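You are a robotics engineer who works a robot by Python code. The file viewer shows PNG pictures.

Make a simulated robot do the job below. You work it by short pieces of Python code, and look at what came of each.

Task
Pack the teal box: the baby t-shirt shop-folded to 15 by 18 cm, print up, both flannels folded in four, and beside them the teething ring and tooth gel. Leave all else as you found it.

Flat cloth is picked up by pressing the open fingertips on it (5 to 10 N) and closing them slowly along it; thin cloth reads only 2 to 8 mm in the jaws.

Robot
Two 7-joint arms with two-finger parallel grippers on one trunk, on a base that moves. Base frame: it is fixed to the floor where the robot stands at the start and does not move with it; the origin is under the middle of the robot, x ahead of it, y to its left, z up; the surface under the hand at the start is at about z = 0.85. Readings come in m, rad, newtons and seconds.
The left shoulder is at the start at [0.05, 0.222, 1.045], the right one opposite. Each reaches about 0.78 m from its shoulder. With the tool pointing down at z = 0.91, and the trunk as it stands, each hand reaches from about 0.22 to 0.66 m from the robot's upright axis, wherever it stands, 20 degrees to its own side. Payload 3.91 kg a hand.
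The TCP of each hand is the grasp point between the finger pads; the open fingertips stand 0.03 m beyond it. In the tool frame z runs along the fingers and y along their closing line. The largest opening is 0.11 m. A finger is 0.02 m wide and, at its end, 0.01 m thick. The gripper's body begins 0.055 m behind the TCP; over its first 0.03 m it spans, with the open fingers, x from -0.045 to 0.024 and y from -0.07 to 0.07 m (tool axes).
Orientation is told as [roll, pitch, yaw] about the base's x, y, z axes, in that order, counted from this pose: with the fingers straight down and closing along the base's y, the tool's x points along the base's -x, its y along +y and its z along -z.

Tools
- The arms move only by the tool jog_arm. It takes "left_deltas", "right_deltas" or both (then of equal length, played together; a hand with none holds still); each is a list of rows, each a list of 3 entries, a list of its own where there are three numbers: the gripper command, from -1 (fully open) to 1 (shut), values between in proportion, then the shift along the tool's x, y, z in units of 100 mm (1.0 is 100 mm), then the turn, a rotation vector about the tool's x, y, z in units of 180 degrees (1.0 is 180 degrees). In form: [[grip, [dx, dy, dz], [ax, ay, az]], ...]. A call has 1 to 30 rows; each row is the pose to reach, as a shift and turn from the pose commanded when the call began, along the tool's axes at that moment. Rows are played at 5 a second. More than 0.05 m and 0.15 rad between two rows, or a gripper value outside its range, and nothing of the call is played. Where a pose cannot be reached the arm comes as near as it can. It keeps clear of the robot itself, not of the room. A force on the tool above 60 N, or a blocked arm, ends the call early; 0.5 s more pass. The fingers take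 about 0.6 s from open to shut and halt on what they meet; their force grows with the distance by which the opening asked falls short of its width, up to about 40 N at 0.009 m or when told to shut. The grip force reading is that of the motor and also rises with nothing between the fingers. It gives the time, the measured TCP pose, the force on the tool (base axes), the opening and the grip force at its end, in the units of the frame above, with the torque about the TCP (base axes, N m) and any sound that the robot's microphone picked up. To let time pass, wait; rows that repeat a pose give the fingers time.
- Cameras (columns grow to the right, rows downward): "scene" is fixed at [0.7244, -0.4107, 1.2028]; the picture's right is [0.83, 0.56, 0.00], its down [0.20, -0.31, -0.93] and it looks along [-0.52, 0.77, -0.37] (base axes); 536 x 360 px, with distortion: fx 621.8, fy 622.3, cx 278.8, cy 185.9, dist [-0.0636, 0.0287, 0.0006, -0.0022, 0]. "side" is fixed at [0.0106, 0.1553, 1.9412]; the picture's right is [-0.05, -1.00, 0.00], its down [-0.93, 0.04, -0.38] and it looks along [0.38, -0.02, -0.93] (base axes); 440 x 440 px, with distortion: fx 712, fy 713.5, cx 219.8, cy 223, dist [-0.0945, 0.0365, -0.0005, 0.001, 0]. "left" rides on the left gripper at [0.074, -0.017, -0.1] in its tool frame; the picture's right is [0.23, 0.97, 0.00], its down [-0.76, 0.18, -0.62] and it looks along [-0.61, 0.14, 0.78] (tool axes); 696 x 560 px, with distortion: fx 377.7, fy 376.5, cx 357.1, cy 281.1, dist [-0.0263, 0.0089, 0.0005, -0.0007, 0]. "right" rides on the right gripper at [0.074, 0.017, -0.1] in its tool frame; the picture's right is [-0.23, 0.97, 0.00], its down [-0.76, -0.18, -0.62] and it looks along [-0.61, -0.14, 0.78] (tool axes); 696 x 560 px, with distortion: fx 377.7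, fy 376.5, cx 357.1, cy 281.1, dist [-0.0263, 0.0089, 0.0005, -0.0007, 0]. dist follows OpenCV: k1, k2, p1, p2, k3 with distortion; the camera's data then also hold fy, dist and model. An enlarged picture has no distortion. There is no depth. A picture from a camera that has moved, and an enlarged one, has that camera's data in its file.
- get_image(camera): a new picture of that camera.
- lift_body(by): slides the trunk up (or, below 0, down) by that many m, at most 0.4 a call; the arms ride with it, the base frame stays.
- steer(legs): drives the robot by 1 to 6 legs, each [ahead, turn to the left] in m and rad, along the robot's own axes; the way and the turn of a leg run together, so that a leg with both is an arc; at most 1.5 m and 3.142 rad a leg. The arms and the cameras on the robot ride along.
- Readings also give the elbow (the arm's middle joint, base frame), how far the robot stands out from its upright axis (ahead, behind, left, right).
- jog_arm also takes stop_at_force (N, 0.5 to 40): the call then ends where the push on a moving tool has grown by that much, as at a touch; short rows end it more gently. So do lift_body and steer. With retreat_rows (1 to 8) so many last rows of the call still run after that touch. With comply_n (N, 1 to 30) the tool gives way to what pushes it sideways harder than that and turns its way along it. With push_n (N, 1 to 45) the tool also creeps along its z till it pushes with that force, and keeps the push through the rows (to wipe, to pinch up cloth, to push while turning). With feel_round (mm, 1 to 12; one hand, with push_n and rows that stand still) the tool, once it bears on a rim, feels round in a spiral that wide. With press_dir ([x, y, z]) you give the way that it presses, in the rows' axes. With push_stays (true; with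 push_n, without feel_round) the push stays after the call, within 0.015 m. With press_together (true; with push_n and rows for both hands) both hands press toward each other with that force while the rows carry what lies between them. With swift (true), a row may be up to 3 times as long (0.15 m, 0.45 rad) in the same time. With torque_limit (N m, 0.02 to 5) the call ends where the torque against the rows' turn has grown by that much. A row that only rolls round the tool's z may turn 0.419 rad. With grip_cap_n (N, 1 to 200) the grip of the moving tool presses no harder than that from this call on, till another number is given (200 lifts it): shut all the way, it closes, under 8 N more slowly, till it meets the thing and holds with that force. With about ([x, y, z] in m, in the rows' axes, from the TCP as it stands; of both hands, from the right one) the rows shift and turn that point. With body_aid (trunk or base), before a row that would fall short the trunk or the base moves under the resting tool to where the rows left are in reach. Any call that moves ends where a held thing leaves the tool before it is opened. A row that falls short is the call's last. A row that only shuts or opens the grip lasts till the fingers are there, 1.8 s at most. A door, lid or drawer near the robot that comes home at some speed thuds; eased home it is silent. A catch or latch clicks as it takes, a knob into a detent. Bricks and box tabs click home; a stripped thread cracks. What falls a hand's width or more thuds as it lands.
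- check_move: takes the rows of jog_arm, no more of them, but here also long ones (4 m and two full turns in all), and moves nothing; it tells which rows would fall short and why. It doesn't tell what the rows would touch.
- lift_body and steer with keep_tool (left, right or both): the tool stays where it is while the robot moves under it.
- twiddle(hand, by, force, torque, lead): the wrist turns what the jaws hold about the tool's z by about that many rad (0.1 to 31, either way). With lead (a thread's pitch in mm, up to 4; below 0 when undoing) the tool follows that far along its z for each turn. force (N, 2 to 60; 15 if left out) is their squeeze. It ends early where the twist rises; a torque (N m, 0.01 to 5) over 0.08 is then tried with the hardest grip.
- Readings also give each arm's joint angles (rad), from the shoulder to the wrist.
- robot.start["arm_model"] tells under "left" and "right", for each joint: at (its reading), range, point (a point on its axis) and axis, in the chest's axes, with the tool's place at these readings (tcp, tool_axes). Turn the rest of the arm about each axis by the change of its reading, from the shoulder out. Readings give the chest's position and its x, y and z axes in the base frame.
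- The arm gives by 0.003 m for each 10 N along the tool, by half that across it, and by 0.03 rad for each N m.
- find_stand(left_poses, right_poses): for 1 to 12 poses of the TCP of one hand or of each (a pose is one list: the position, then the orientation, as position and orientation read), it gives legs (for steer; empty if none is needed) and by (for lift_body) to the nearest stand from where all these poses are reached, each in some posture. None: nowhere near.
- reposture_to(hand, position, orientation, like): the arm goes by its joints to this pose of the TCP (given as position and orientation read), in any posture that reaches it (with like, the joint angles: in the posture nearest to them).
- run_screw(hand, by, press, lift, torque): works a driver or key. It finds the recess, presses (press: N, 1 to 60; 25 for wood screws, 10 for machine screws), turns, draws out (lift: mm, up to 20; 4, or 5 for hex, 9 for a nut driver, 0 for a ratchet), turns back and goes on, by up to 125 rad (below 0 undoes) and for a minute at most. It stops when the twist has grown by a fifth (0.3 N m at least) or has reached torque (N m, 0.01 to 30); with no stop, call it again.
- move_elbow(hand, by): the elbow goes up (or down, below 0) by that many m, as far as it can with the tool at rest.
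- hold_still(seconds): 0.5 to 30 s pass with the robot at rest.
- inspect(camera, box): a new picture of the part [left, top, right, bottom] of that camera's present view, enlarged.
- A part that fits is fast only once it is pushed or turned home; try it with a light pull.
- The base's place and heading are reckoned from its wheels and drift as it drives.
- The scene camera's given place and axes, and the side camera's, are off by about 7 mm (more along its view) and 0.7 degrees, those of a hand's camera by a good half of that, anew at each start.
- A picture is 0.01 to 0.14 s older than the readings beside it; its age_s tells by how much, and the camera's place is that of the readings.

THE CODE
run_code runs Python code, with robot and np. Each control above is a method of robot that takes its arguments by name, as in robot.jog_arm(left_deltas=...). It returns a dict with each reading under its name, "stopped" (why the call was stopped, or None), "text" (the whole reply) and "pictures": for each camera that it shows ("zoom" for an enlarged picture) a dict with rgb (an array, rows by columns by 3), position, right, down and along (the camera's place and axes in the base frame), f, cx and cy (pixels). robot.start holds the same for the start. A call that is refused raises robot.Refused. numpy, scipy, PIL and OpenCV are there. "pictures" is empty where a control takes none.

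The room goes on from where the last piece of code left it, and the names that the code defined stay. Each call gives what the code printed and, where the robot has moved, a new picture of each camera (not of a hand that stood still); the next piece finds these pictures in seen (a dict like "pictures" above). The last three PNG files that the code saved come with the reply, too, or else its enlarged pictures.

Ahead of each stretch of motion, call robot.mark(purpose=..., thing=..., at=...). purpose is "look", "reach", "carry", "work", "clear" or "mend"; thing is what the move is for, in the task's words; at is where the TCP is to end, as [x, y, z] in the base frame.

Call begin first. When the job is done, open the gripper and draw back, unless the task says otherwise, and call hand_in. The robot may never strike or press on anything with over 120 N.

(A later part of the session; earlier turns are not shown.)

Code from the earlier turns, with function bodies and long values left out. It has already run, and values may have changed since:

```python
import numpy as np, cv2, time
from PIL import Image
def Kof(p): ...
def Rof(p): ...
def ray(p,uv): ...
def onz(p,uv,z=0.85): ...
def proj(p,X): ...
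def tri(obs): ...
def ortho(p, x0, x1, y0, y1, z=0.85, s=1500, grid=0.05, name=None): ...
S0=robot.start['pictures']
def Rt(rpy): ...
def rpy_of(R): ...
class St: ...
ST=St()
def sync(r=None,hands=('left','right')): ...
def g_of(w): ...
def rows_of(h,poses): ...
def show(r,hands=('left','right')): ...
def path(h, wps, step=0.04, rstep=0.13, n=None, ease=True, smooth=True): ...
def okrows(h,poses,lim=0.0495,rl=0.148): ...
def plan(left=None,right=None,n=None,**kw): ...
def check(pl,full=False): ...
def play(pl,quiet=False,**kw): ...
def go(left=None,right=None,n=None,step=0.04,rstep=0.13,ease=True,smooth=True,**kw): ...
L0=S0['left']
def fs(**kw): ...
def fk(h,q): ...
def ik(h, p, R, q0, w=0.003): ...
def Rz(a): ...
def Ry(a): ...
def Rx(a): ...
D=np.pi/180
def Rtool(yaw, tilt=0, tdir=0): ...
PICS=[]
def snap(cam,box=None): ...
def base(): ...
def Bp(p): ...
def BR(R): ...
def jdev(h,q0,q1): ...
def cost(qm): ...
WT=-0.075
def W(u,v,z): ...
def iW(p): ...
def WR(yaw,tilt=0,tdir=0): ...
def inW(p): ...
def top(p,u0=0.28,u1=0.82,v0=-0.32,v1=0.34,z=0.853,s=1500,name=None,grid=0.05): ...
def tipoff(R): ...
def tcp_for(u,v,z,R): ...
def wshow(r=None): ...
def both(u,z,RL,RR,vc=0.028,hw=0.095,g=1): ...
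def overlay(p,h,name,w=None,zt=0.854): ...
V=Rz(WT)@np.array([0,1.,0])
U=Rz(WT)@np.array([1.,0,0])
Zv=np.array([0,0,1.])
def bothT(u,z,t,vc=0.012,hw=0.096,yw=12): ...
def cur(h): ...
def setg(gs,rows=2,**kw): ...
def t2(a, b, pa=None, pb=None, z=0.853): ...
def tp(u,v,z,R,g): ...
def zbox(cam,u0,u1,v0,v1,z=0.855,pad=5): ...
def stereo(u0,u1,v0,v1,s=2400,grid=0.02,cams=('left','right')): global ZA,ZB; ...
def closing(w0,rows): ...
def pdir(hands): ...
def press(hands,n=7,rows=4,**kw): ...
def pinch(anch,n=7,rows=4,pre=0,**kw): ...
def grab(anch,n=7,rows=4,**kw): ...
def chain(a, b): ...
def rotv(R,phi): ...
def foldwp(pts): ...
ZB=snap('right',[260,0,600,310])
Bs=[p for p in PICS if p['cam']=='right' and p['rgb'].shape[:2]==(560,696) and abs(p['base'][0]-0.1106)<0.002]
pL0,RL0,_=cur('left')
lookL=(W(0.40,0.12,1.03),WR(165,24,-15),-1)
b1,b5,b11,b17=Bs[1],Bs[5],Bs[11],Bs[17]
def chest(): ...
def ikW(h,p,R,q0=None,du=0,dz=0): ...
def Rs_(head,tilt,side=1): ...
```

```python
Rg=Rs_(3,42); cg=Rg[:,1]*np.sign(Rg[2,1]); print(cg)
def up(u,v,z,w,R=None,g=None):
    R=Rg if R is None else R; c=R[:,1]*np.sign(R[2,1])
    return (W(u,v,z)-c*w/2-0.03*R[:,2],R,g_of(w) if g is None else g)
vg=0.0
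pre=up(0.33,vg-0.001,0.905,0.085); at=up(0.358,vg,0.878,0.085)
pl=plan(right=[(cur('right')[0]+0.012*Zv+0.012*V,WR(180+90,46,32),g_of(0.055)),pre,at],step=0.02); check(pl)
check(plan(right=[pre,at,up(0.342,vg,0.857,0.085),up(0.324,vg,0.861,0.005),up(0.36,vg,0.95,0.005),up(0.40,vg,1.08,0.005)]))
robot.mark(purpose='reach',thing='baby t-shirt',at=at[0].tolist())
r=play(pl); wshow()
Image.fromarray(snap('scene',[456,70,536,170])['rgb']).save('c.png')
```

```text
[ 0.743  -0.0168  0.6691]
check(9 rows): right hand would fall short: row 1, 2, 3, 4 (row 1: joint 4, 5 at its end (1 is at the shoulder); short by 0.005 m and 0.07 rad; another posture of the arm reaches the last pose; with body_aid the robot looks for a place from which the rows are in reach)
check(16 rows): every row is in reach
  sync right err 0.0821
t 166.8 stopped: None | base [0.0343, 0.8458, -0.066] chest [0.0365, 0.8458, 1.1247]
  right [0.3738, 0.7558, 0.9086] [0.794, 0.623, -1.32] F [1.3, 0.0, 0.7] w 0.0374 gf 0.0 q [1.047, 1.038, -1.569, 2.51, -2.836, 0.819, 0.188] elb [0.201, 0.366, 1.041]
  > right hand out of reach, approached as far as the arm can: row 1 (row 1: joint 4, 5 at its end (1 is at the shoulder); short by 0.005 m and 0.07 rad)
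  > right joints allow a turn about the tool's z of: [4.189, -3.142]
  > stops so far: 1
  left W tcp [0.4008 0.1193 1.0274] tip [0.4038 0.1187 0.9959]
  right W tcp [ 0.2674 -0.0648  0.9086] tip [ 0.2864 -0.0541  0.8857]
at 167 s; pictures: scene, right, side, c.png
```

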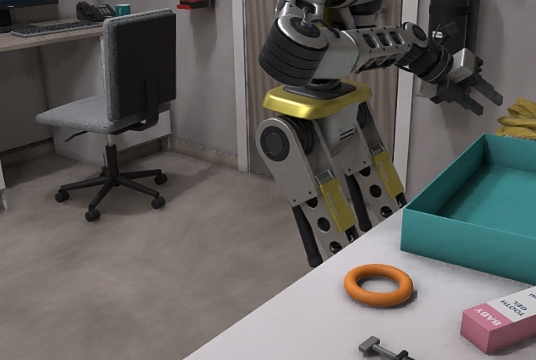

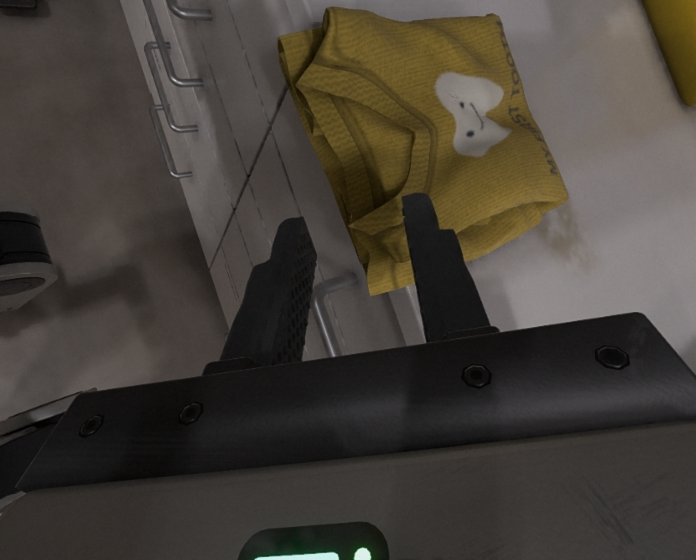

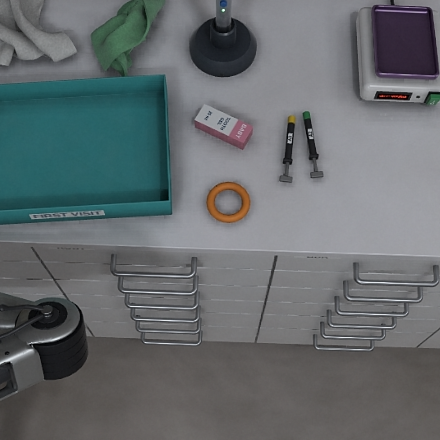

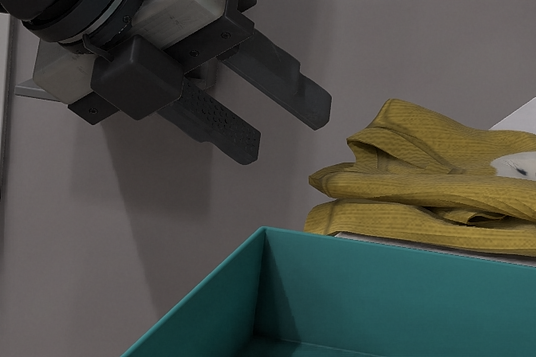

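```python
def ok(pl):
    n=len(next(iter(pl.values())))
    idx=list(range(n)) if n<=30 else [int(round(i)) for i in np.linspace(0,n-1,30)]
    r=robot.check_move(**{h+'_deltas':rows_of(h,[o[i] for i in idx]) for h,o in pl.items()})
    if 'every row is in reach' not in r['text']:
        raise RuntimeError('not in reach (%d rows): '%n+r['text'][:700])
    return pl
pl=ok(plan(right=[pre,at],step=0.02))
robot.mark(purpose='reach',thing='baby t-shirt',at=at[0].tolist())
r=play(pl); wshow()
Image.fromarray(snap('scene',[456,70,536,170])['rgb']).save('c.png')
```

```text
t 169.0 stopped: None | base [0.0343, 0.8458, -0.066] chest [0.0365, 0.8458, 1.1244]
  right [0.4168, 0.8158, 0.8719] [0.736, 0.003, -1.592] F [2.2, -0.5, 1.1] w 0.0848 gf 0.0 q [1.414, 0.264, -1.864, 2.15, -2.58, 1.639, 0.37] elb [0.356, 0.544, 1.073]
  > right joints allow a turn about the tool's z of: [2.967, -3.491]
  > stops so far: 1
  left W tcp [0.4008 0.1193 1.0275] tip [0.4038 0.1187 0.996 ]
  right W tcp [ 0.3058 -0.0018  0.8719] tip [ 0.3259 -0.0009  0.8497]
at 169 s; pictures: scene, right, side, c.png
```

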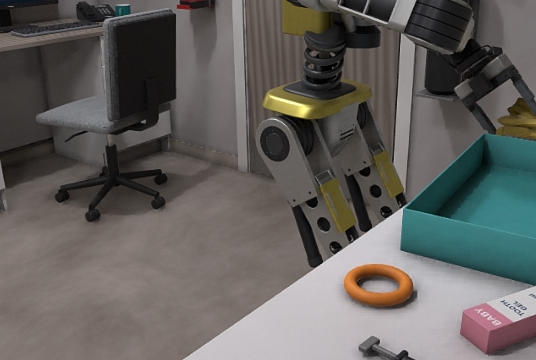

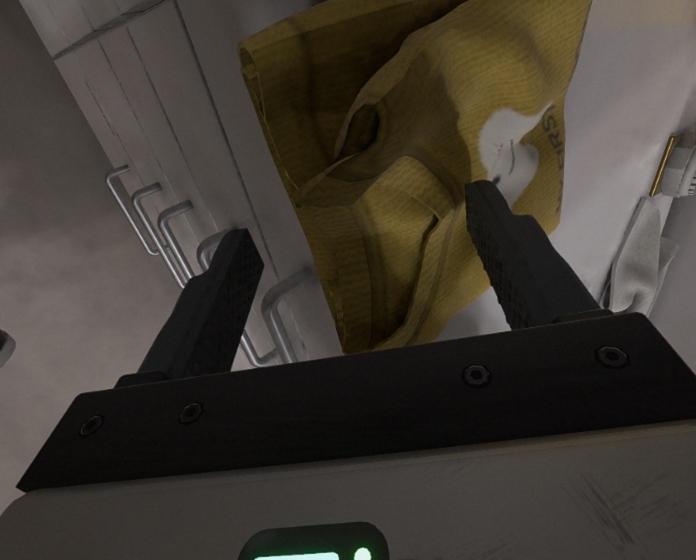

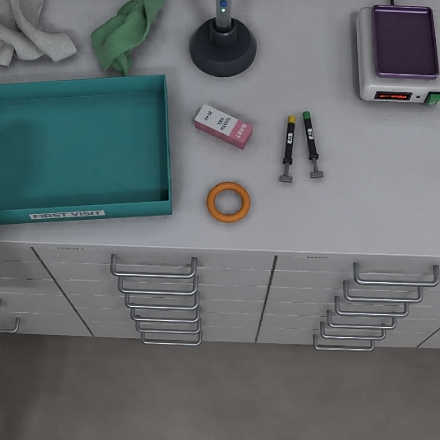

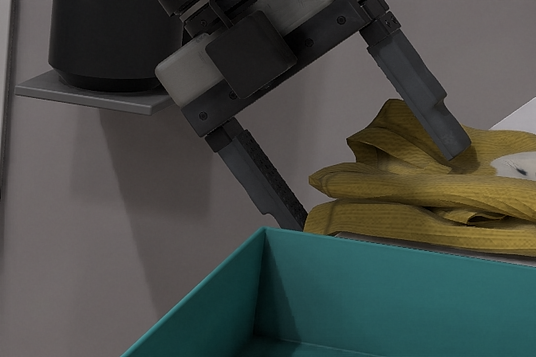

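```python
robot.mark(purpose='work',thing='baby t-shirt',at=up(0.324,vg,0.861,0.005)[0].tolist())
r=go(right=[up(0.359,vg,0.860,0.085)],n=3,quiet=True); print(r['right_contact_force'])
p,R,g=cur('right'); d=-0.019*U
rows=[(p,R,g)]*3+[(p+d*s,R,g) for s in (0.12,0.35,0.65,0.88,1,1)]
r=play({'right':rows},push_n=4.5,press_dir=pdir(['right']),quiet=True); wshow(); print(r['right_contact_force'])
Image.fromarray(snap('scene',[456,70,536,170])['rgb']).save('a.png')
A=snap('left'); top(A,0.24,0.50,-0.11,0.12,z=0.865,s=2600,name='b.png',grid=0.02);
```

```text
[1.4, -0.4, 2.0]
  left W tcp [0.4007 0.1193 1.0274] tip [0.4037 0.1186 0.9959]
  right W tcp [ 0.2886 -0.0018  0.8526] tip [ 0.3089 -0.0009  0.8305]
[2.9, -0.5, 3.5]
at 172 s; pictures: scene, right, side, a.png, b.png
```

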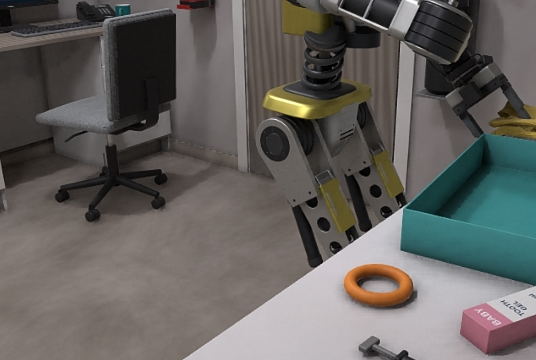

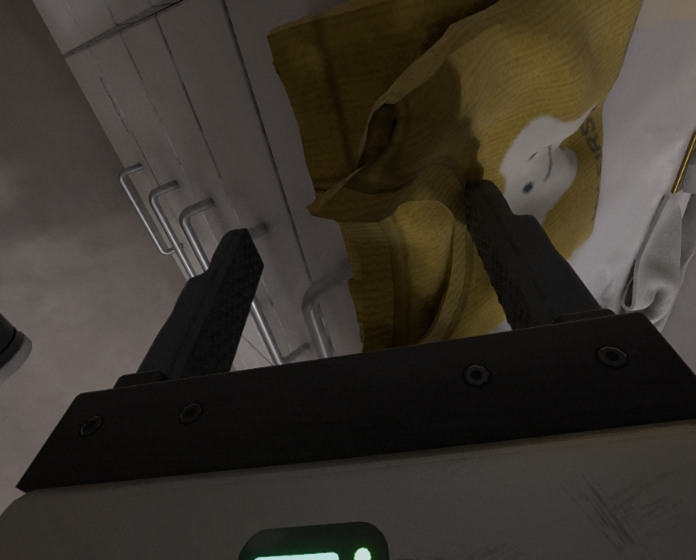

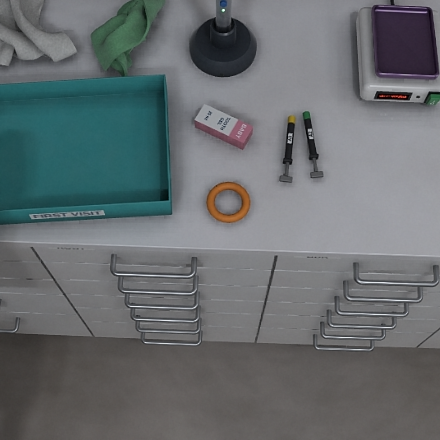

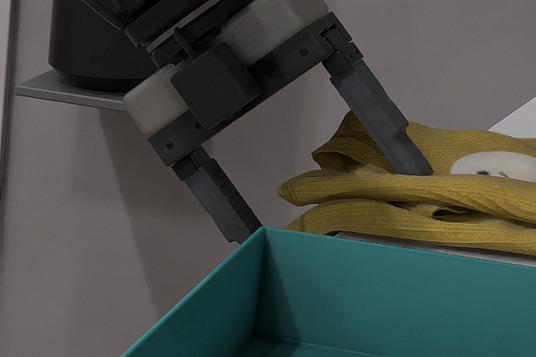

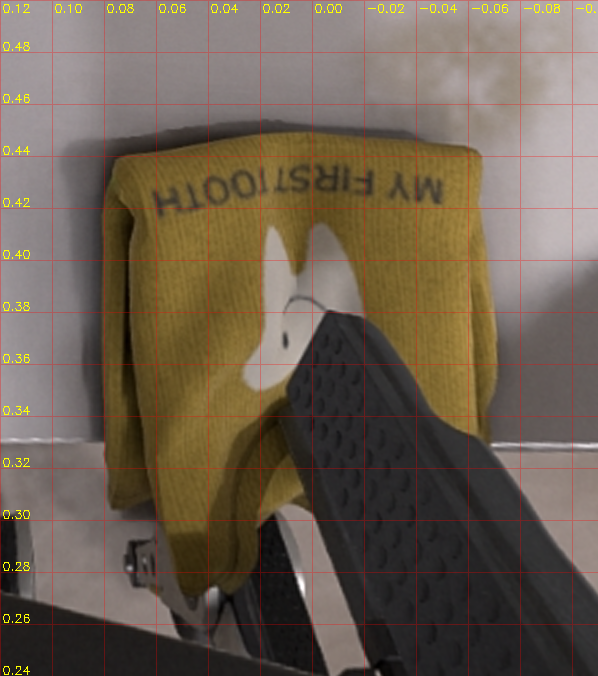

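```python
def lo(u,v,z,w,R,g=None):
    c=R[:,1]*np.sign(R[2,1]); return (W(u,v,z)+c*w/2-0.03*R[:,2],R,g_of(w) if g is None else g)
for t in (56,53,50,47):
    Rh=Rs_(3,t)
    wp=[lo(0.283,vg,0.803,0.088,Rs_(3,(42+t)/2)),lo(0.298,vg,0.803,0.086,Rh),lo(0.312,vg,0.813,0.073,Rh),lo(0.319,vg,0.835,0.043,Rh),lo(0.321,vg,0.855,0.016,Rh)]
    print(t,[iW(p+0.03*R[:,2]+R[:,1]*np.sign(R[2,1])*(1-g)*0.0275).round(3)[[0,2]] for p,R,g in wp])
    try:
        pl=plan(right=wp,step=0.007,rstep=0.07,ease=False); e=lo(0.321,vg,0.858,0.006,Rh,1); pl['right']+=[e,(e[0]+0.001*Zv,Rh,1),(e[0]+0.002*Zv,Rh,1)]; ok(pl); break
    except RuntimeError as ex: print(ex); pl=None
robot.mark(purpose='work',thing='baby t-shirt',at=e[0].tolist())
r=play(pl); wshow()
Image.fromarray(snap('scene',[456,70,536,170])['rgb']).save('a.png')
```

```text
56 [array([0.341, 0.869]), array([0.346, 0.874]), array([0.353, 0.874]), array([0.343, 0.871]), array([0.33 , 0.868])]
t 175.3 stopped: None | base [0.0343, 0.8458, -0.066] chest [0.0366, 0.8458, 1.1254]
  right [0.4085, 0.8169, 0.8776] [0.972, 0.002, -1.59] F [1.8, -0.7, 2.6] w 0.0082 gf 18.8 q [1.623, 0.063, -2.168, 2.196, -2.669, 1.698, 0.745] elb [0.37, 0.599, 1.13]
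  > right joints allow a turn about the tool's z of: [2.443, -1.92]
  > stops so far: 1
  left W tcp [0.4008 0.1193 1.0275] tip [0.4038 0.1186 0.996 ]
  right W tcp [ 0.2974 -0.0013  0.8776] tip [ 0.3222 -0.0001  0.8607]
at 176 s; pictures: scene, right, side, a.png
```

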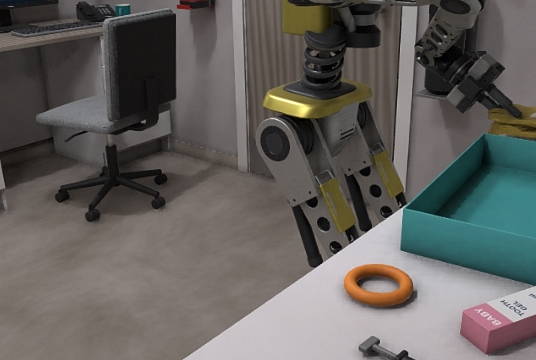

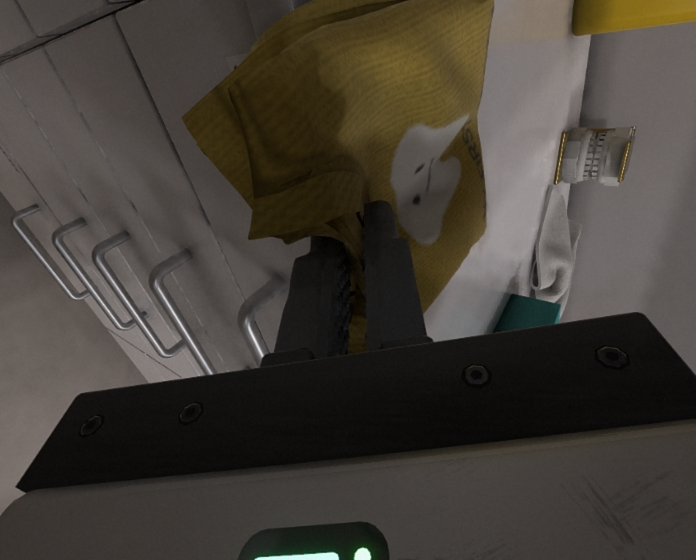

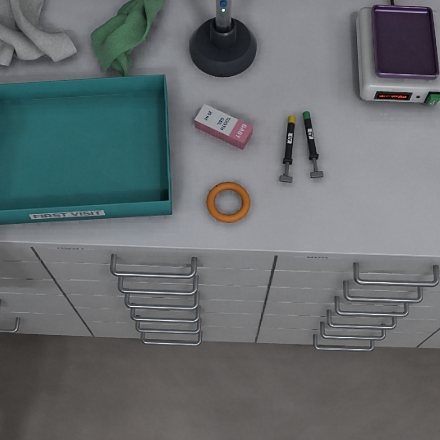

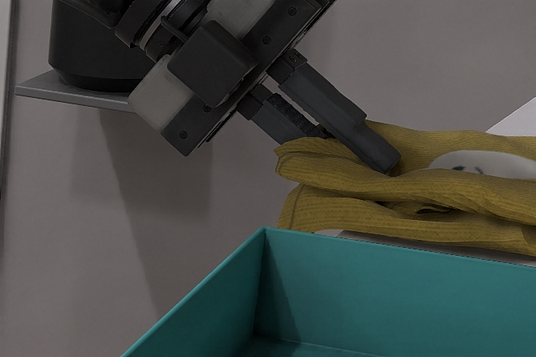

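```python
def ct(u,v,z,R,g=1): return (W(u,v,z)-0.03*R[:,2],R,g)
wp=[ct(0.335,0.0,0.895,Rs_(3,54)),ct(0.375,-0.005,0.965,Rs_(3,47)),ct(0.41,-0.03,1.04,Rs_(3,42)),ct(0.43,-0.08,1.085,Rs_(3,40))]
pl=ok(plan(right=wp,left=[(W(0.40,0.21,1.05),WR(165,26,-15),-1),(W(0.42,0.22,1.07),WR(165,28,-15),-1)],step=0.02))
robot.mark(purpose='carry',thing='baby t-shirt',at=wp[-1][0].tolist())
r=play(pl); wshow()
Image.fromarray(snap('scene',[416,0,536,160])['rgb']).save('a.png')
```

```text
t 179.2 stopped: None | base [0.0343, 0.8458, -0.066] chest [0.0366, 0.8458, 1.1252]
  left [0.5481, 1.0271, 1.0686] [-0.009, 0.485, 2.798] F [0.0, 0.9, -0.6] w 0.1099 gf 0.0 q [1.957, 0.949, -1.682, 1.869, -1.597, 1.316, 0.667] elb [0.291, 1.283, 1.194]
  right [0.5163, 0.7284, 1.1056] [0.695, -0.002, -1.59] F [0.8, -0.2, 2.0] w 0.008 gf 18.8 q [2.058, 0.576, -1.691, 1.941, -1.815, 1.393, -0.213] elb [0.294, 0.461, 1.245]
  > left joints allow a turn about the tool's z of: [3.665, -2.269]
  > right joints allow a turn about the tool's z of: [3.316, -2.793]
  > stops so far: 1
  left W tcp [0.4209 0.2188 1.0686] tip [0.4259 0.2176 1.0374]
  right W tcp [ 0.4116 -0.0815  1.1056] tip [ 0.4307 -0.0803  1.0826]
at 179 s; pictures: scene, right, left, side, a.png
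```

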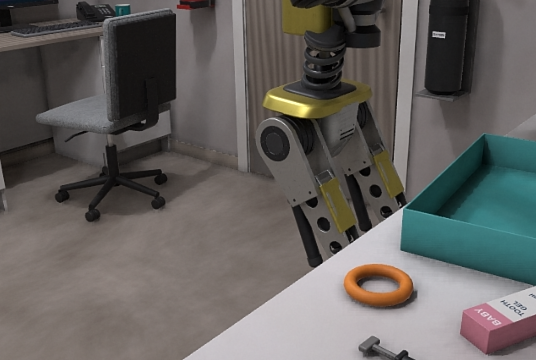

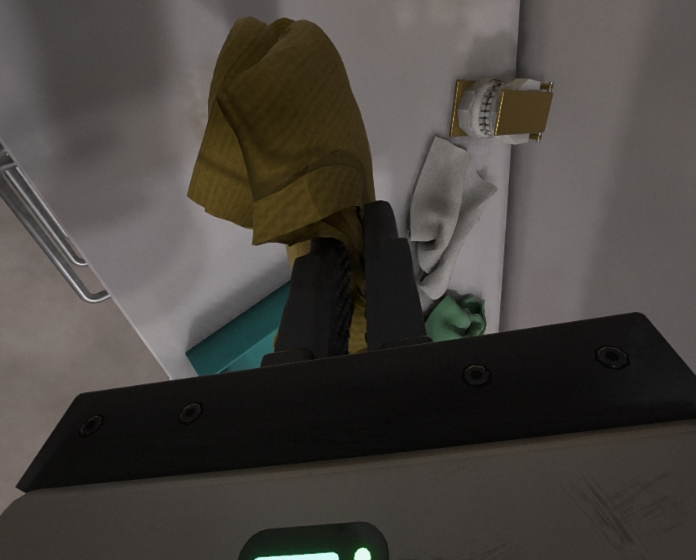

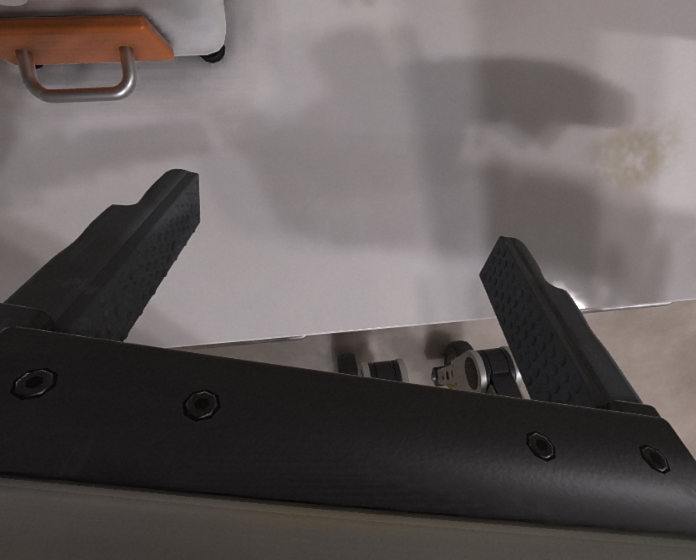

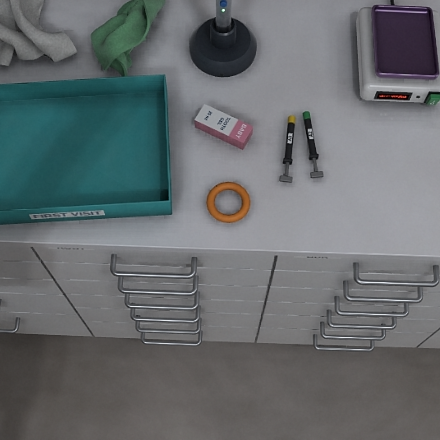

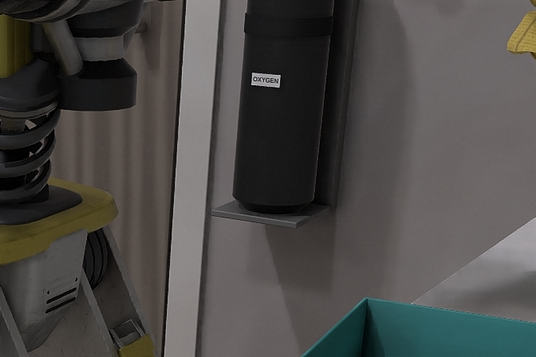

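```python
BH=4.7*D
def Bx(a,b): 
    p=np.array([0.353,-0.257,0])+Rz(BH)@np.array([a,-b,0]); return p[0],p[1]
def iBx(p):
    q=(iW(p)-np.array([0.353,-0.257,0]))@Rz(BH); q[...,1]*=-1; return q
bs=0.250
wp=[ct(0.48,-0.28,1.085,Rs_(4,42)),ct(*Bx(0.175,bs),1.06,Rs_(4.7,42))]
down=[ct(*Bx(0.17,bs),0.99,Rs_(4.7,42)),ct(*Bx(0.125,bs),0.925,Rs_(4.7,40)),ct(*Bx(0.078,bs),0.874,Rs_(4.7,36))]
ok(plan(right=wp+down,step=0.025))
pl=plan(right=wp,step=0.03)
robot.mark(purpose='carry',thing='baby t-shirt',at=down[-1][0].tolist())
r=play(pl); wshow()
Image.fromarray(snap('side',[0,40,200,240])['rgb']).save('a.png')
```

```text
t 184.8 stopped: None | base [0.0343, 0.8458, -0.066] chest [0.0365, 0.8458, 1.1242]
  right [0.6029, 0.3084, 1.0797] [0.731, 0.0, -1.562] F [1.5, 0.8, 1.3] w 0.008 gf 18.3 q [1.892, 1.121, -1.728, 1.1, -1.431, 1.025, -1.684] elb [0.196, 0.353, 1.168]
  > right joints allow a turn about the tool's z of: [4.712, -1.222]
  > stops so far: 1
  left W tcp [0.4206 0.2185 1.0685] tip [0.4256 0.2174 1.0373]
  right W tcp [ 0.5294 -0.4938  1.0797] tip [ 0.5493 -0.4921  1.0574]
at 185 s; pictures: scene, right, side, a.png
```

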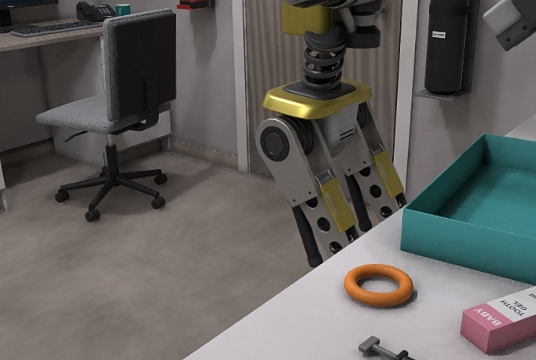

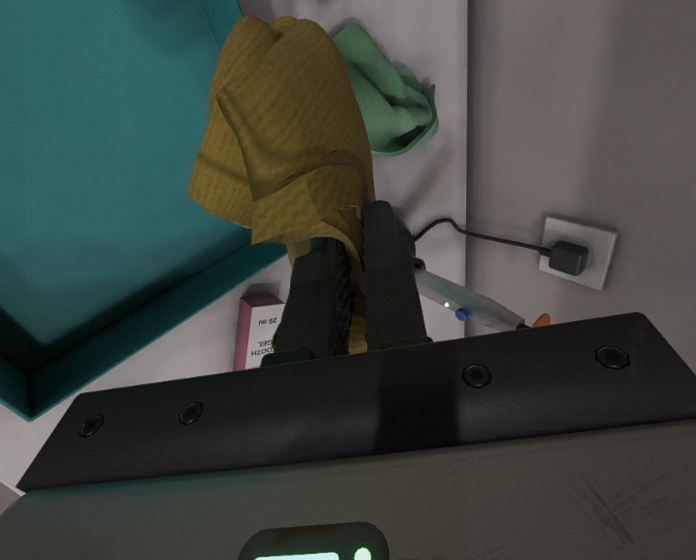

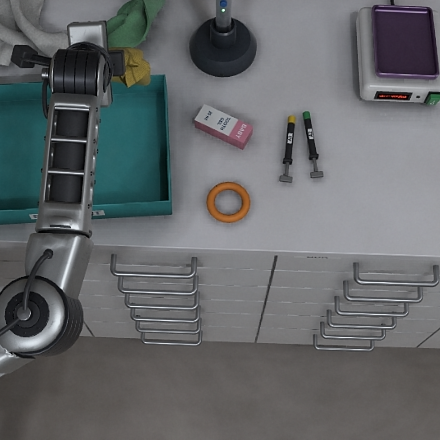

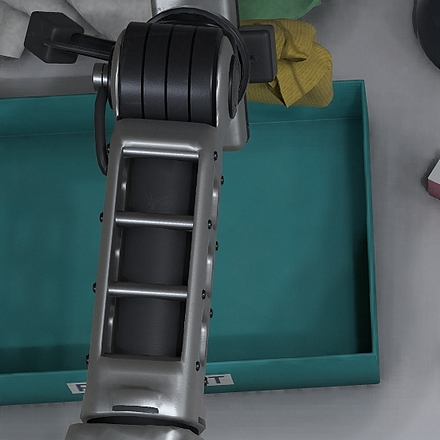

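```python
B=snap('right'); Sd=snap('side')
print('near-right top corner in box frame',iBx(onz(B,(28,421),0.906)), 'floor corner',iBx(onz(B,(30,376),0.853)))
print('back wall top',iBx(onz(B,[(237,2),(290,262)],0.906)))
for a in (0.13,0.16,0.19,0.22):
    print(a,[proj(B,W(*Bx(a,b),z)).round(0).tolist() for b,z in ((0.18,0.925),(0.25,0.925),(0.18,0.97),(0.18,1.03))],'side',[proj(Sd,W(*Bx(a,b),z)).round(0).tolist() for b,z in ((0.32,0.925),(0.32,1.03))])
Image.fromarray(snap('side',[80,20,180,120])['rgb']).save('a.png')
Image.fromarray(snap('right',[150,0,450,280])['rgb']).save('b.png')
```

```text
near-right top corner in box frame [0.0025 0.3374 0.906 ] floor corner [0.0052 0.3392 0.853 ]
back wall top [[0.2379 0.1682 0.906 ]
 [0.2038 0.3466 0.906 ]]
0.13 [[70.0, 80.0], [151.0, 209.0], [85.0, 78.0], [117.0, 72.0]] side [[152.0, 138.0], [146.0, 104.0]]
0.16 [[131.0, 61.0], [197.0, 186.0], [157.0, 55.0], [211.0, 42.0]] side [[152.0, 122.0], [146.0, 87.0]]
0.19 [[185.0, 44.0], [239.0, 165.0], [219.0, 35.0], [287.0, 18.0]] side [[152.0, 106.0], [146.0, 70.0]]
0.22 [[233.0, 29.0], [276.0, 147.0], [272.0, 18.0], [350.0, -2.0]] side [[152.0, 91.0], [146.0, 53.0]]
at 187 s; pictures: a.png, b.png
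```

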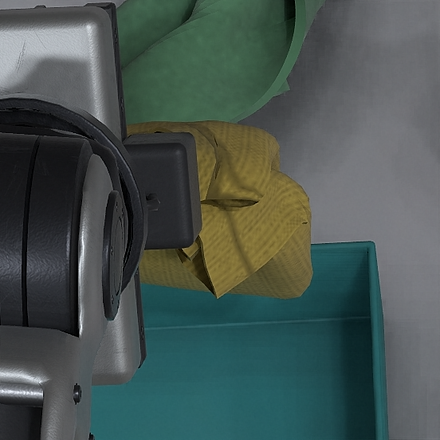

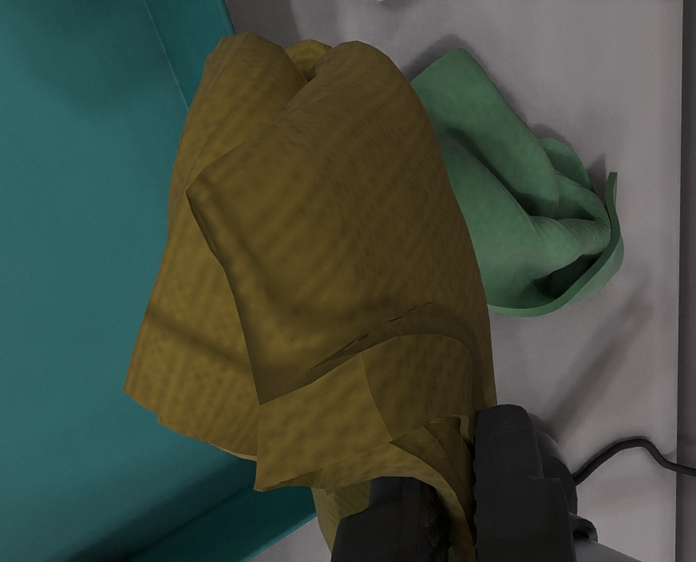

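```python
pl=ok(plan(right=[ct(*Bx(0.125,bs),1.05,Rs_(4.7,41)),ct(*Bx(0.118,bs),1.0,Rs_(4.7,40))],step=0.018))
robot.mark(purpose='carry',thing='baby t-shirt',at=down[-1][0].tolist())
r=play(pl); wshow()
Sd=snap('side'); B=snap('right')
for a in (0.16,0.19,0.22): print(a,[proj(Sd,W(*Bx(a,0.32),z)).round(0).tolist() for z in (0.87,0.9,0.93)],[proj(B,W(*Bx(a,0.19),z)).round(0).tolist() for z in (0.87,0.9,0.93)])
Image.fromarray(snap('side',[70,50,190,170])['rgb']).save('a.png')
```

```text
t 188.5 stopped: None | base [0.0343, 0.8458, -0.066] chest [0.0365, 0.8458, 1.1242]
  right [0.5462, 0.3084, 1.0201] [0.688, 0.002, -1.562] F [0.8, -0.1, 0.3] w 0.008 gf 18.2 q [1.827, 1.339, -1.751, 1.395, -1.506, 0.963, -1.597] elb [0.139, 0.331, 1.143]
  > right joints allow a turn about the tool's z of: [4.538, -1.396]
  > stops so far: 1
  left W tcp [0.4209 0.2188 1.0683] tip [0.4259 0.2176 1.0371]
  right W tcp [ 0.4728 -0.4981  1.0201] tip [ 0.4918 -0.4966  0.9969]
0.16 [[155.0, 138.0], [153.0, 130.0], [152.0, 120.0]] [[250.0, 48.0], [274.0, 44.0], [303.0, 39.0]]
0.19 [[155.0, 123.0], [153.0, 114.0], [152.0, 105.0]] [[292.0, 34.0], [319.0, 28.0], [352.0, 22.0]]
0.22 [[154.0, 108.0], [153.0, 99.0], [151.0, 89.0]] [[331.0, 21.0], [360.0, 15.0], [395.0, 8.0]]
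at 189 s; pictures: scene, right, side, a.png
```

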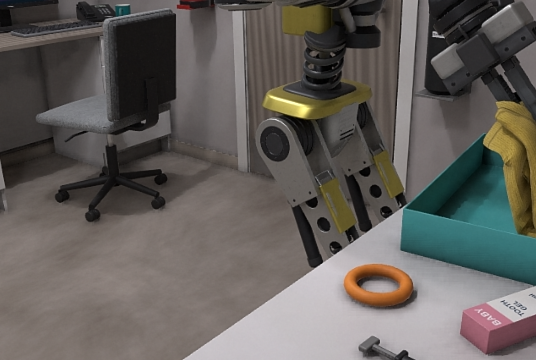

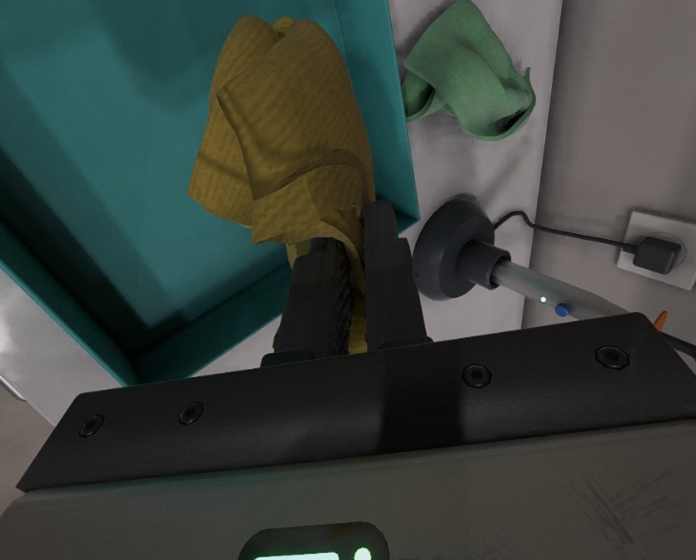

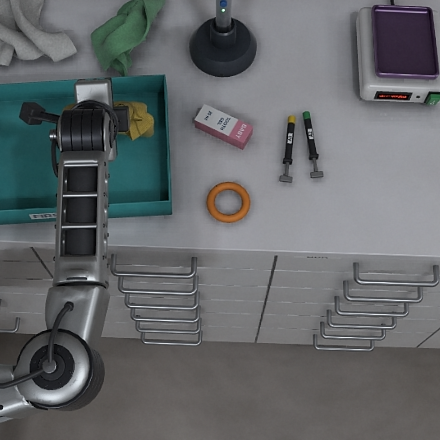

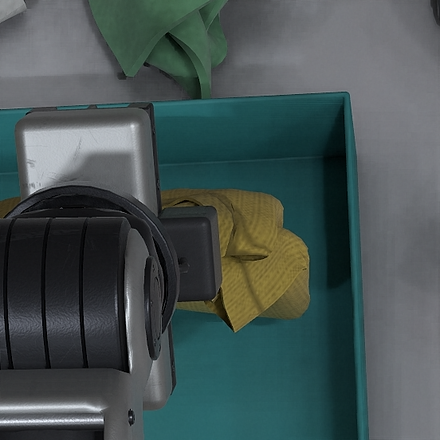

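```python
Zs=snap('scene',[436,60,536,260]); 
for a in (0.14,0.17,0.2): print(a,[proj(Zs,W(*Bx(a,0.32),z)).round(0).tolist() for z in (0.853,0.87)])
Image.fromarray(Zs['rgb']).save('c.png')
wp=[ct(*Bx(0.143,bs),1.0,Rs_(4.7,42)),ct(*Bx(0.142,bs),0.982,Rs_(4.7,44)),ct(*Bx(0.118,bs),0.95,Rs_(4.7,44)),ct(*Bx(0.092,bs),0.912,Rs_(4.7,42)),ct(*Bx(0.078,bs),0.884,Rs_(4.7,39))]
pl=ok(plan(right=wp,step=0.012))
r=play(pl); wshow()
Image.fromarray(snap('side',[40,60,190,230])['rgb']).save('a.png')
Image.fromarray(snap('scene',[396,80,536,290])['rgb']).save('b.png')
```

```text
0.14 [[419.0, 378.0], [422.0, 354.0]]
0.17 [[467.0, 391.0], [471.0, 367.0]]
0.2 [[518.0, 404.0], [523.0, 380.0]]
t 193.4 stopped: None | base [0.0343, 0.8458, -0.066] chest [0.0365, 0.8458, 1.1242]
  right [0.5059, 0.3078, 0.9051] [0.672, 0.0, -1.56] F [0.1, 0.7, 3.1] w 0.008 gf 18.2 q [1.58, 1.454, -1.812, 1.525, -1.557, 0.667, -1.576] elb [0.107, 0.325, 1.12]
  > right joints allow a turn about the tool's z of: [4.538, -1.396]
  > stops so far: 1
  left W tcp [0.4208 0.2187 1.0683] tip [0.4258 0.2176 1.0371]
  right W tcp [ 0.4327 -0.5017  0.9051] tip [ 0.4513 -0.5001  0.8816]
at 194 s; pictures: scene, right, side, c.png, a.png, b.png
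```

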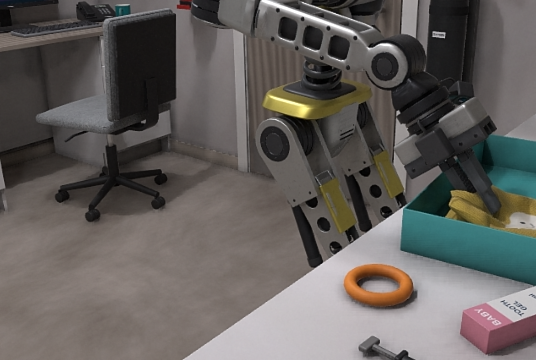

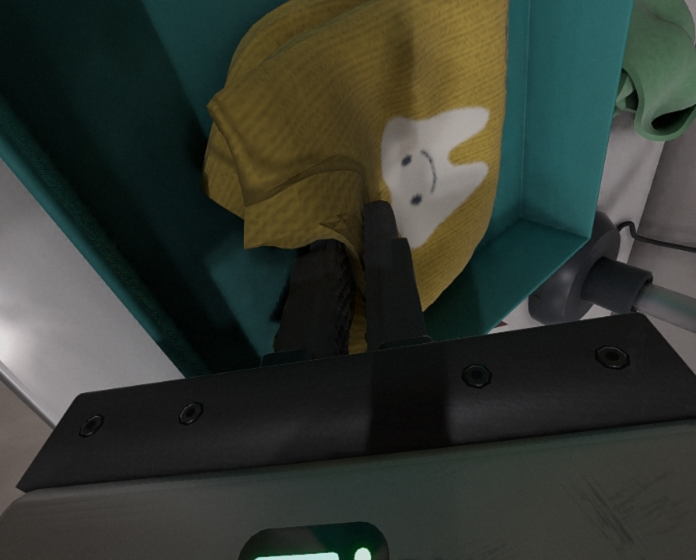

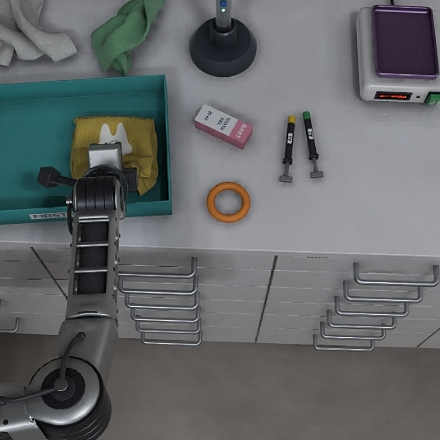

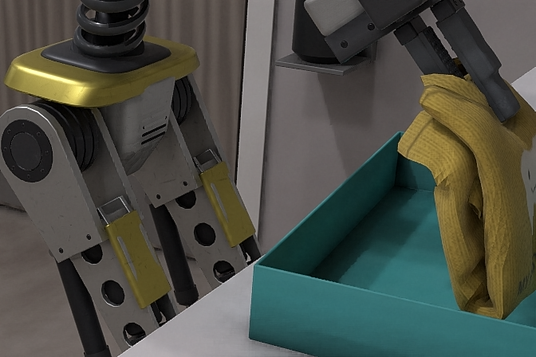

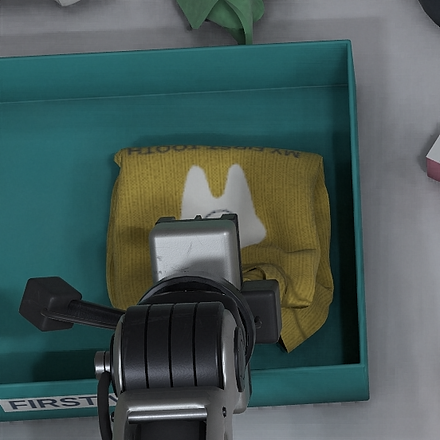

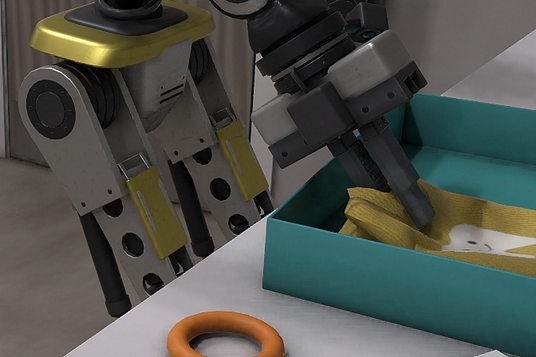

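```python
Rp=Rs_(4.7,39)
a=dict(right=[lo(*Bx(0.077,bs),0.8765,0.008,Rp,1),lo(*Bx(0.077,bs),0.875,0.02,Rp),lo(*Bx(0.076,bs),0.874,0.036,Rp),lo(*Bx(0.074,bs),0.874,0.04,Rp)])
lookR=(W(0.43,-0.40,1.08),WR(215,30,10),g_of(0.09))
pl=chain(a,dict(right=[lo(*Bx(0.062,bs),0.878,0.04,Rp),lo(*Bx(0.047,bs),0.890,0.04,Rp),lo(*Bx(0.033,bs),0.912,0.04,Rp),lo(*Bx(0.028,bs),0.94,0.04,Rp)],step=0.011))
pl=ok(chain(pl,dict(right=[lookR],step=0.035)))
robot.mark(purpose='clear',thing='baby t-shirt',at=lookR[0].tolist())
r=play(pl); wshow()
Zsd=snap('side',[40,70,190,220]); 
def btop(p,z,name,a0=-0.02,a1=0.26,b0=-0.02,b1=0.36,s=2600,grid=0.02):
    q=inW(p); q['position']=(q['position']-np.array([0.353,-0.257,0]))@Rz(BH)
    for k in('right','down','along'): q[k]=np.array(q[k])@Rz(BH)
    return ortho(q,a0,a1,-b1,-b0,z=z,s=s,grid=grid,name=name)
btop(Zsd,0.87,'a.png',b0=0.12); B=snap('right'); btop(B,0.87,'b.png',b0=0.12)
Image.fromarray(snap('scene',[396,130,536,290])['rgb']).save('c.png')
```

```text
t 198.9 stopped: None | base [0.0343, 0.8458, -0.066] chest [0.0364, 0.8458, 1.1247]
  right [0.5127, 0.4093, 1.0778] [0.234, 0.464, -2.55] F [1.6, -1.8, 1.1] w 0.0898 gf 0.1 q [1.932, 1.285, -1.625, 1.641, -1.548, 1.347, -0.234] elb [0.151, 0.335, 1.16]
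  > right joints allow a turn about the tool's z of: [3.142, -2.618]
  > stops so far: 1
  left W tcp [0.4208 0.2186 1.0683] tip [0.4258 0.2175 1.0371]
  right W tcp [ 0.4319 -0.4     1.0778] tip [ 0.4394 -0.4029  1.0472]
at 199 s; pictures: scene, right, side, a.png, b.png, c.png
```

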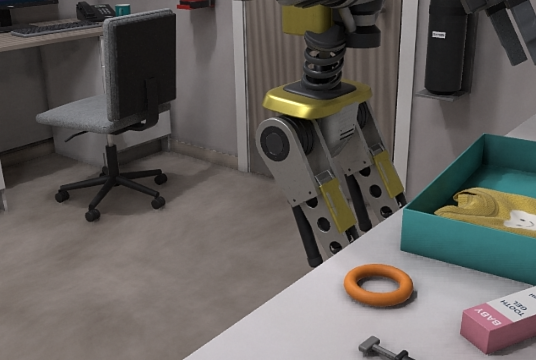

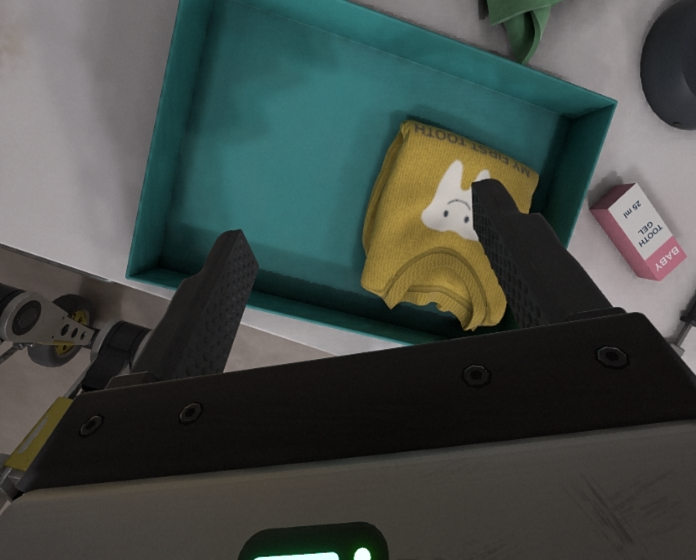

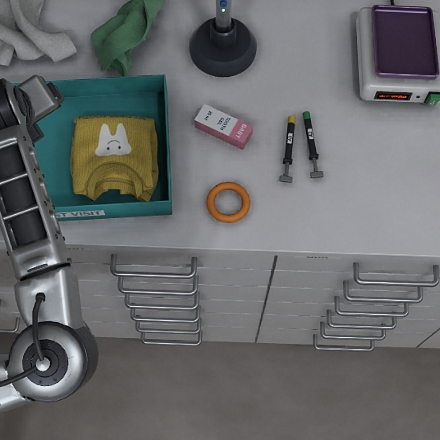

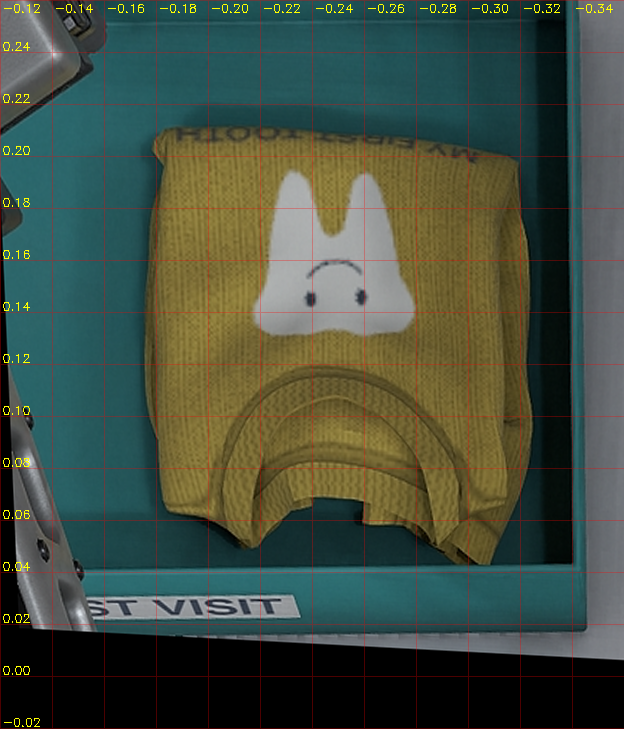

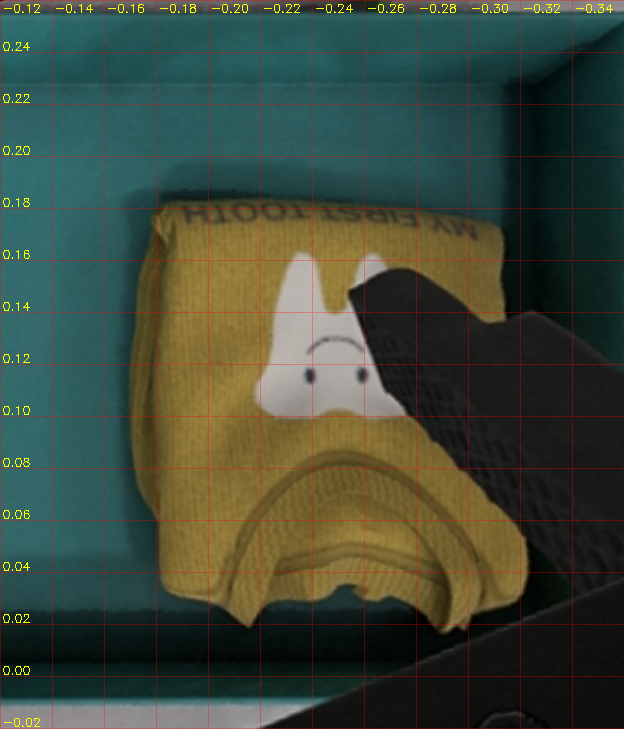

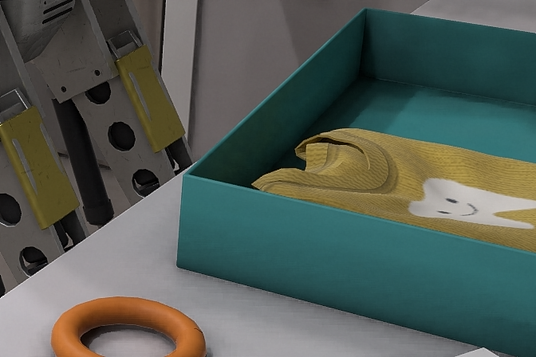

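```python
Rd=WR(180+2,31,2); gd=g_of(0.085); bc=0.247
pl=ok(plan(right=[tp(*Bx(0.145,bc-0.01),0.93,Rd,gd),tp(*Bx(0.150,bc),0.885,Rd,gd),tp(*Bx(0.151,bc),0.862,Rd,gd)],step=0.028))
ok(plan(right=[pl['right'][-1],tp(*Bx(0.195,bc),0.858,Rd,gd)]))
robot.mark(purpose='work',thing='baby t-shirt',at=tp(*Bx(0.19,bc),0.859,Rd,gd)[0].tolist())
r=play(pl,quiet=True); print(r['right_contact_force'])
p,R,g=cur('right'); d=Rz(WT+BH)@np.array([0.04,0,0])
rows=[(p,R,g)]*3+[(p+d*s,R,g) for s in (0.06,0.16,0.3,0.45,0.6,0.75,0.88,0.96,1,1)]
r=play({'right':rows},push_n=5,press_dir=pdir(['right'])); print(iBx(cur('right')[0]+tipoff(R)))
Image.fromarray(snap('side',[40,70,190,220])['rgb']).save('a.png')
Image.fromarray(snap('scene',[396,130,536,290])['rgb']).save('c.png')
```

```text
[0.0, -2.4, 8.7]
  sync right err 0.0017
t 204.7 stopped: None | base [0.0343, 0.8458, -0.066] chest [0.0361, 0.8462, 1.1247]
  right [0.6307, 0.3125, 0.8946] [0.005, 0.534, 3.107] F [-0.7, 0.6, 5.2] w 0.0827 gf 0.6 q [1.482, 0.89, -1.688, 0.771, -1.381, 0.876, -0.195] elb [0.259, 0.389, 1.104]
  > right joints allow a turn about the tool's z of: [3.142, -2.793]
  > stops so far: 1
[0.1911 0.2469 0.8637]
at 205 s; pictures: scene, right, side, a.png, c.png
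```

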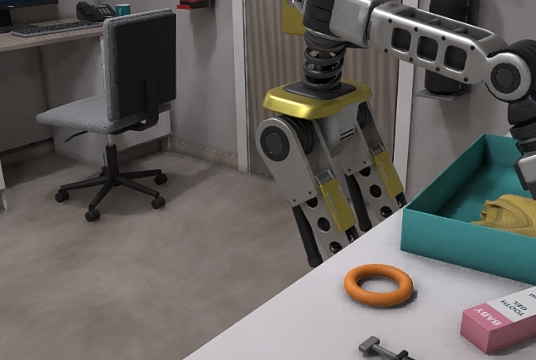

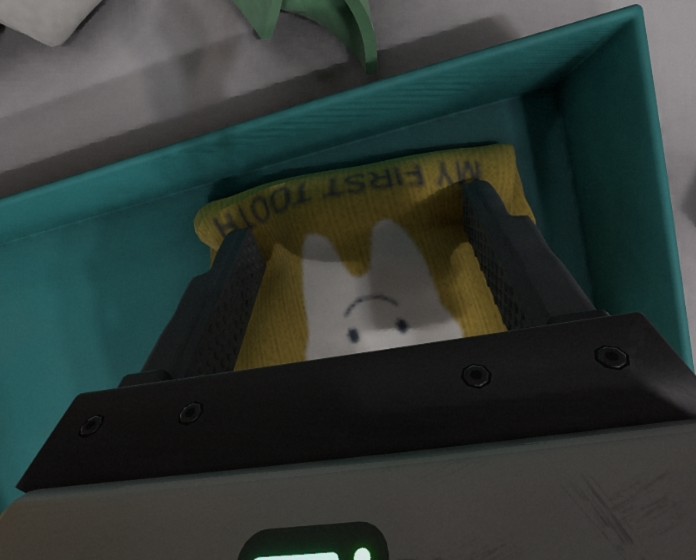

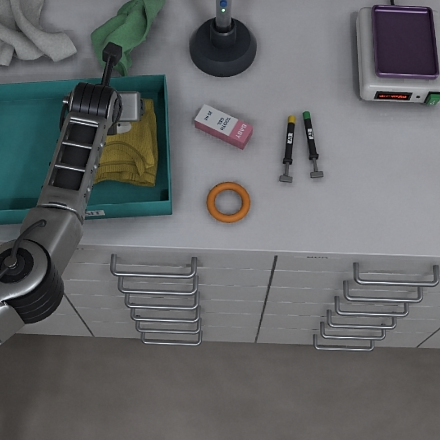

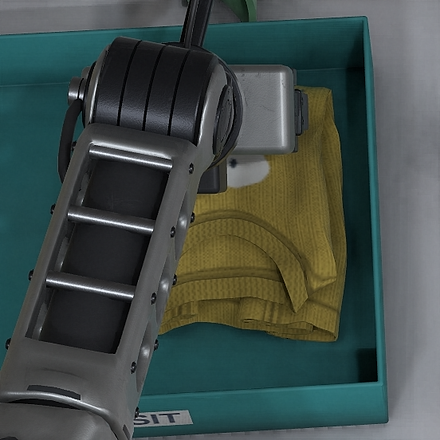

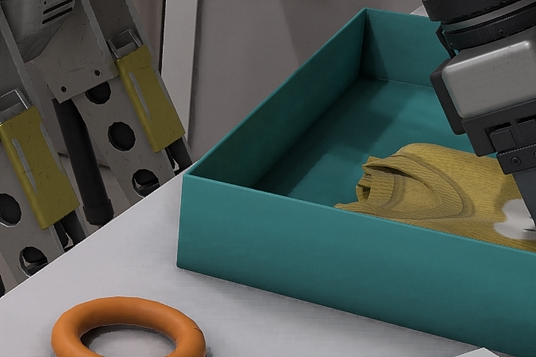

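```python
p,R,g=cur('right')
lookR=(W(0.49,-0.36,1.06),WR(185,34,0),-1)
robot.mark(purpose='clear',thing='baby t-shirt',at=lookR[0].tolist())
r=play(ok(plan(right=[(p+0.04*Zv-0.004*U,R,g),lookR],step=0.03))); wshow()
Zsd=snap('side',[40,70,190,220]); btop(Zsd,0.868,'a.png',b0=0.12,a1=0.29); B=snap('right'); btop(B,0.868,'b.png',b0=0.12)
Image.fromarray(snap('scene',[416,130,536,270])['rgb']).save('c.png')
```

```text
t 207.4 stopped: None | base [0.0343, 0.8458, -0.066] chest [0.0366, 0.8457, 1.125]
  right [0.5736, 0.4436, 1.0592] [0.049, 0.592, -3.121] F [1.5, -1.5, -0.2] w 0.11 gf 0.2 q [1.902, 1.107, -1.717, 1.583, -1.703, 1.194, 0.442] elb [0.199, 0.355, 1.171]
  > right joints allow a turn about the tool's z of: [2.443, -3.316]
  > stops so far: 1
  left W tcp [0.4209 0.2187 1.0682] tip [0.4259 0.2175 1.037 ]
  right W tcp [ 0.49   -0.3612  1.0592] tip [ 0.4986 -0.3619  1.0288]
at 207 s; pictures: scene, right, side, a.png, b.png, c.png
```

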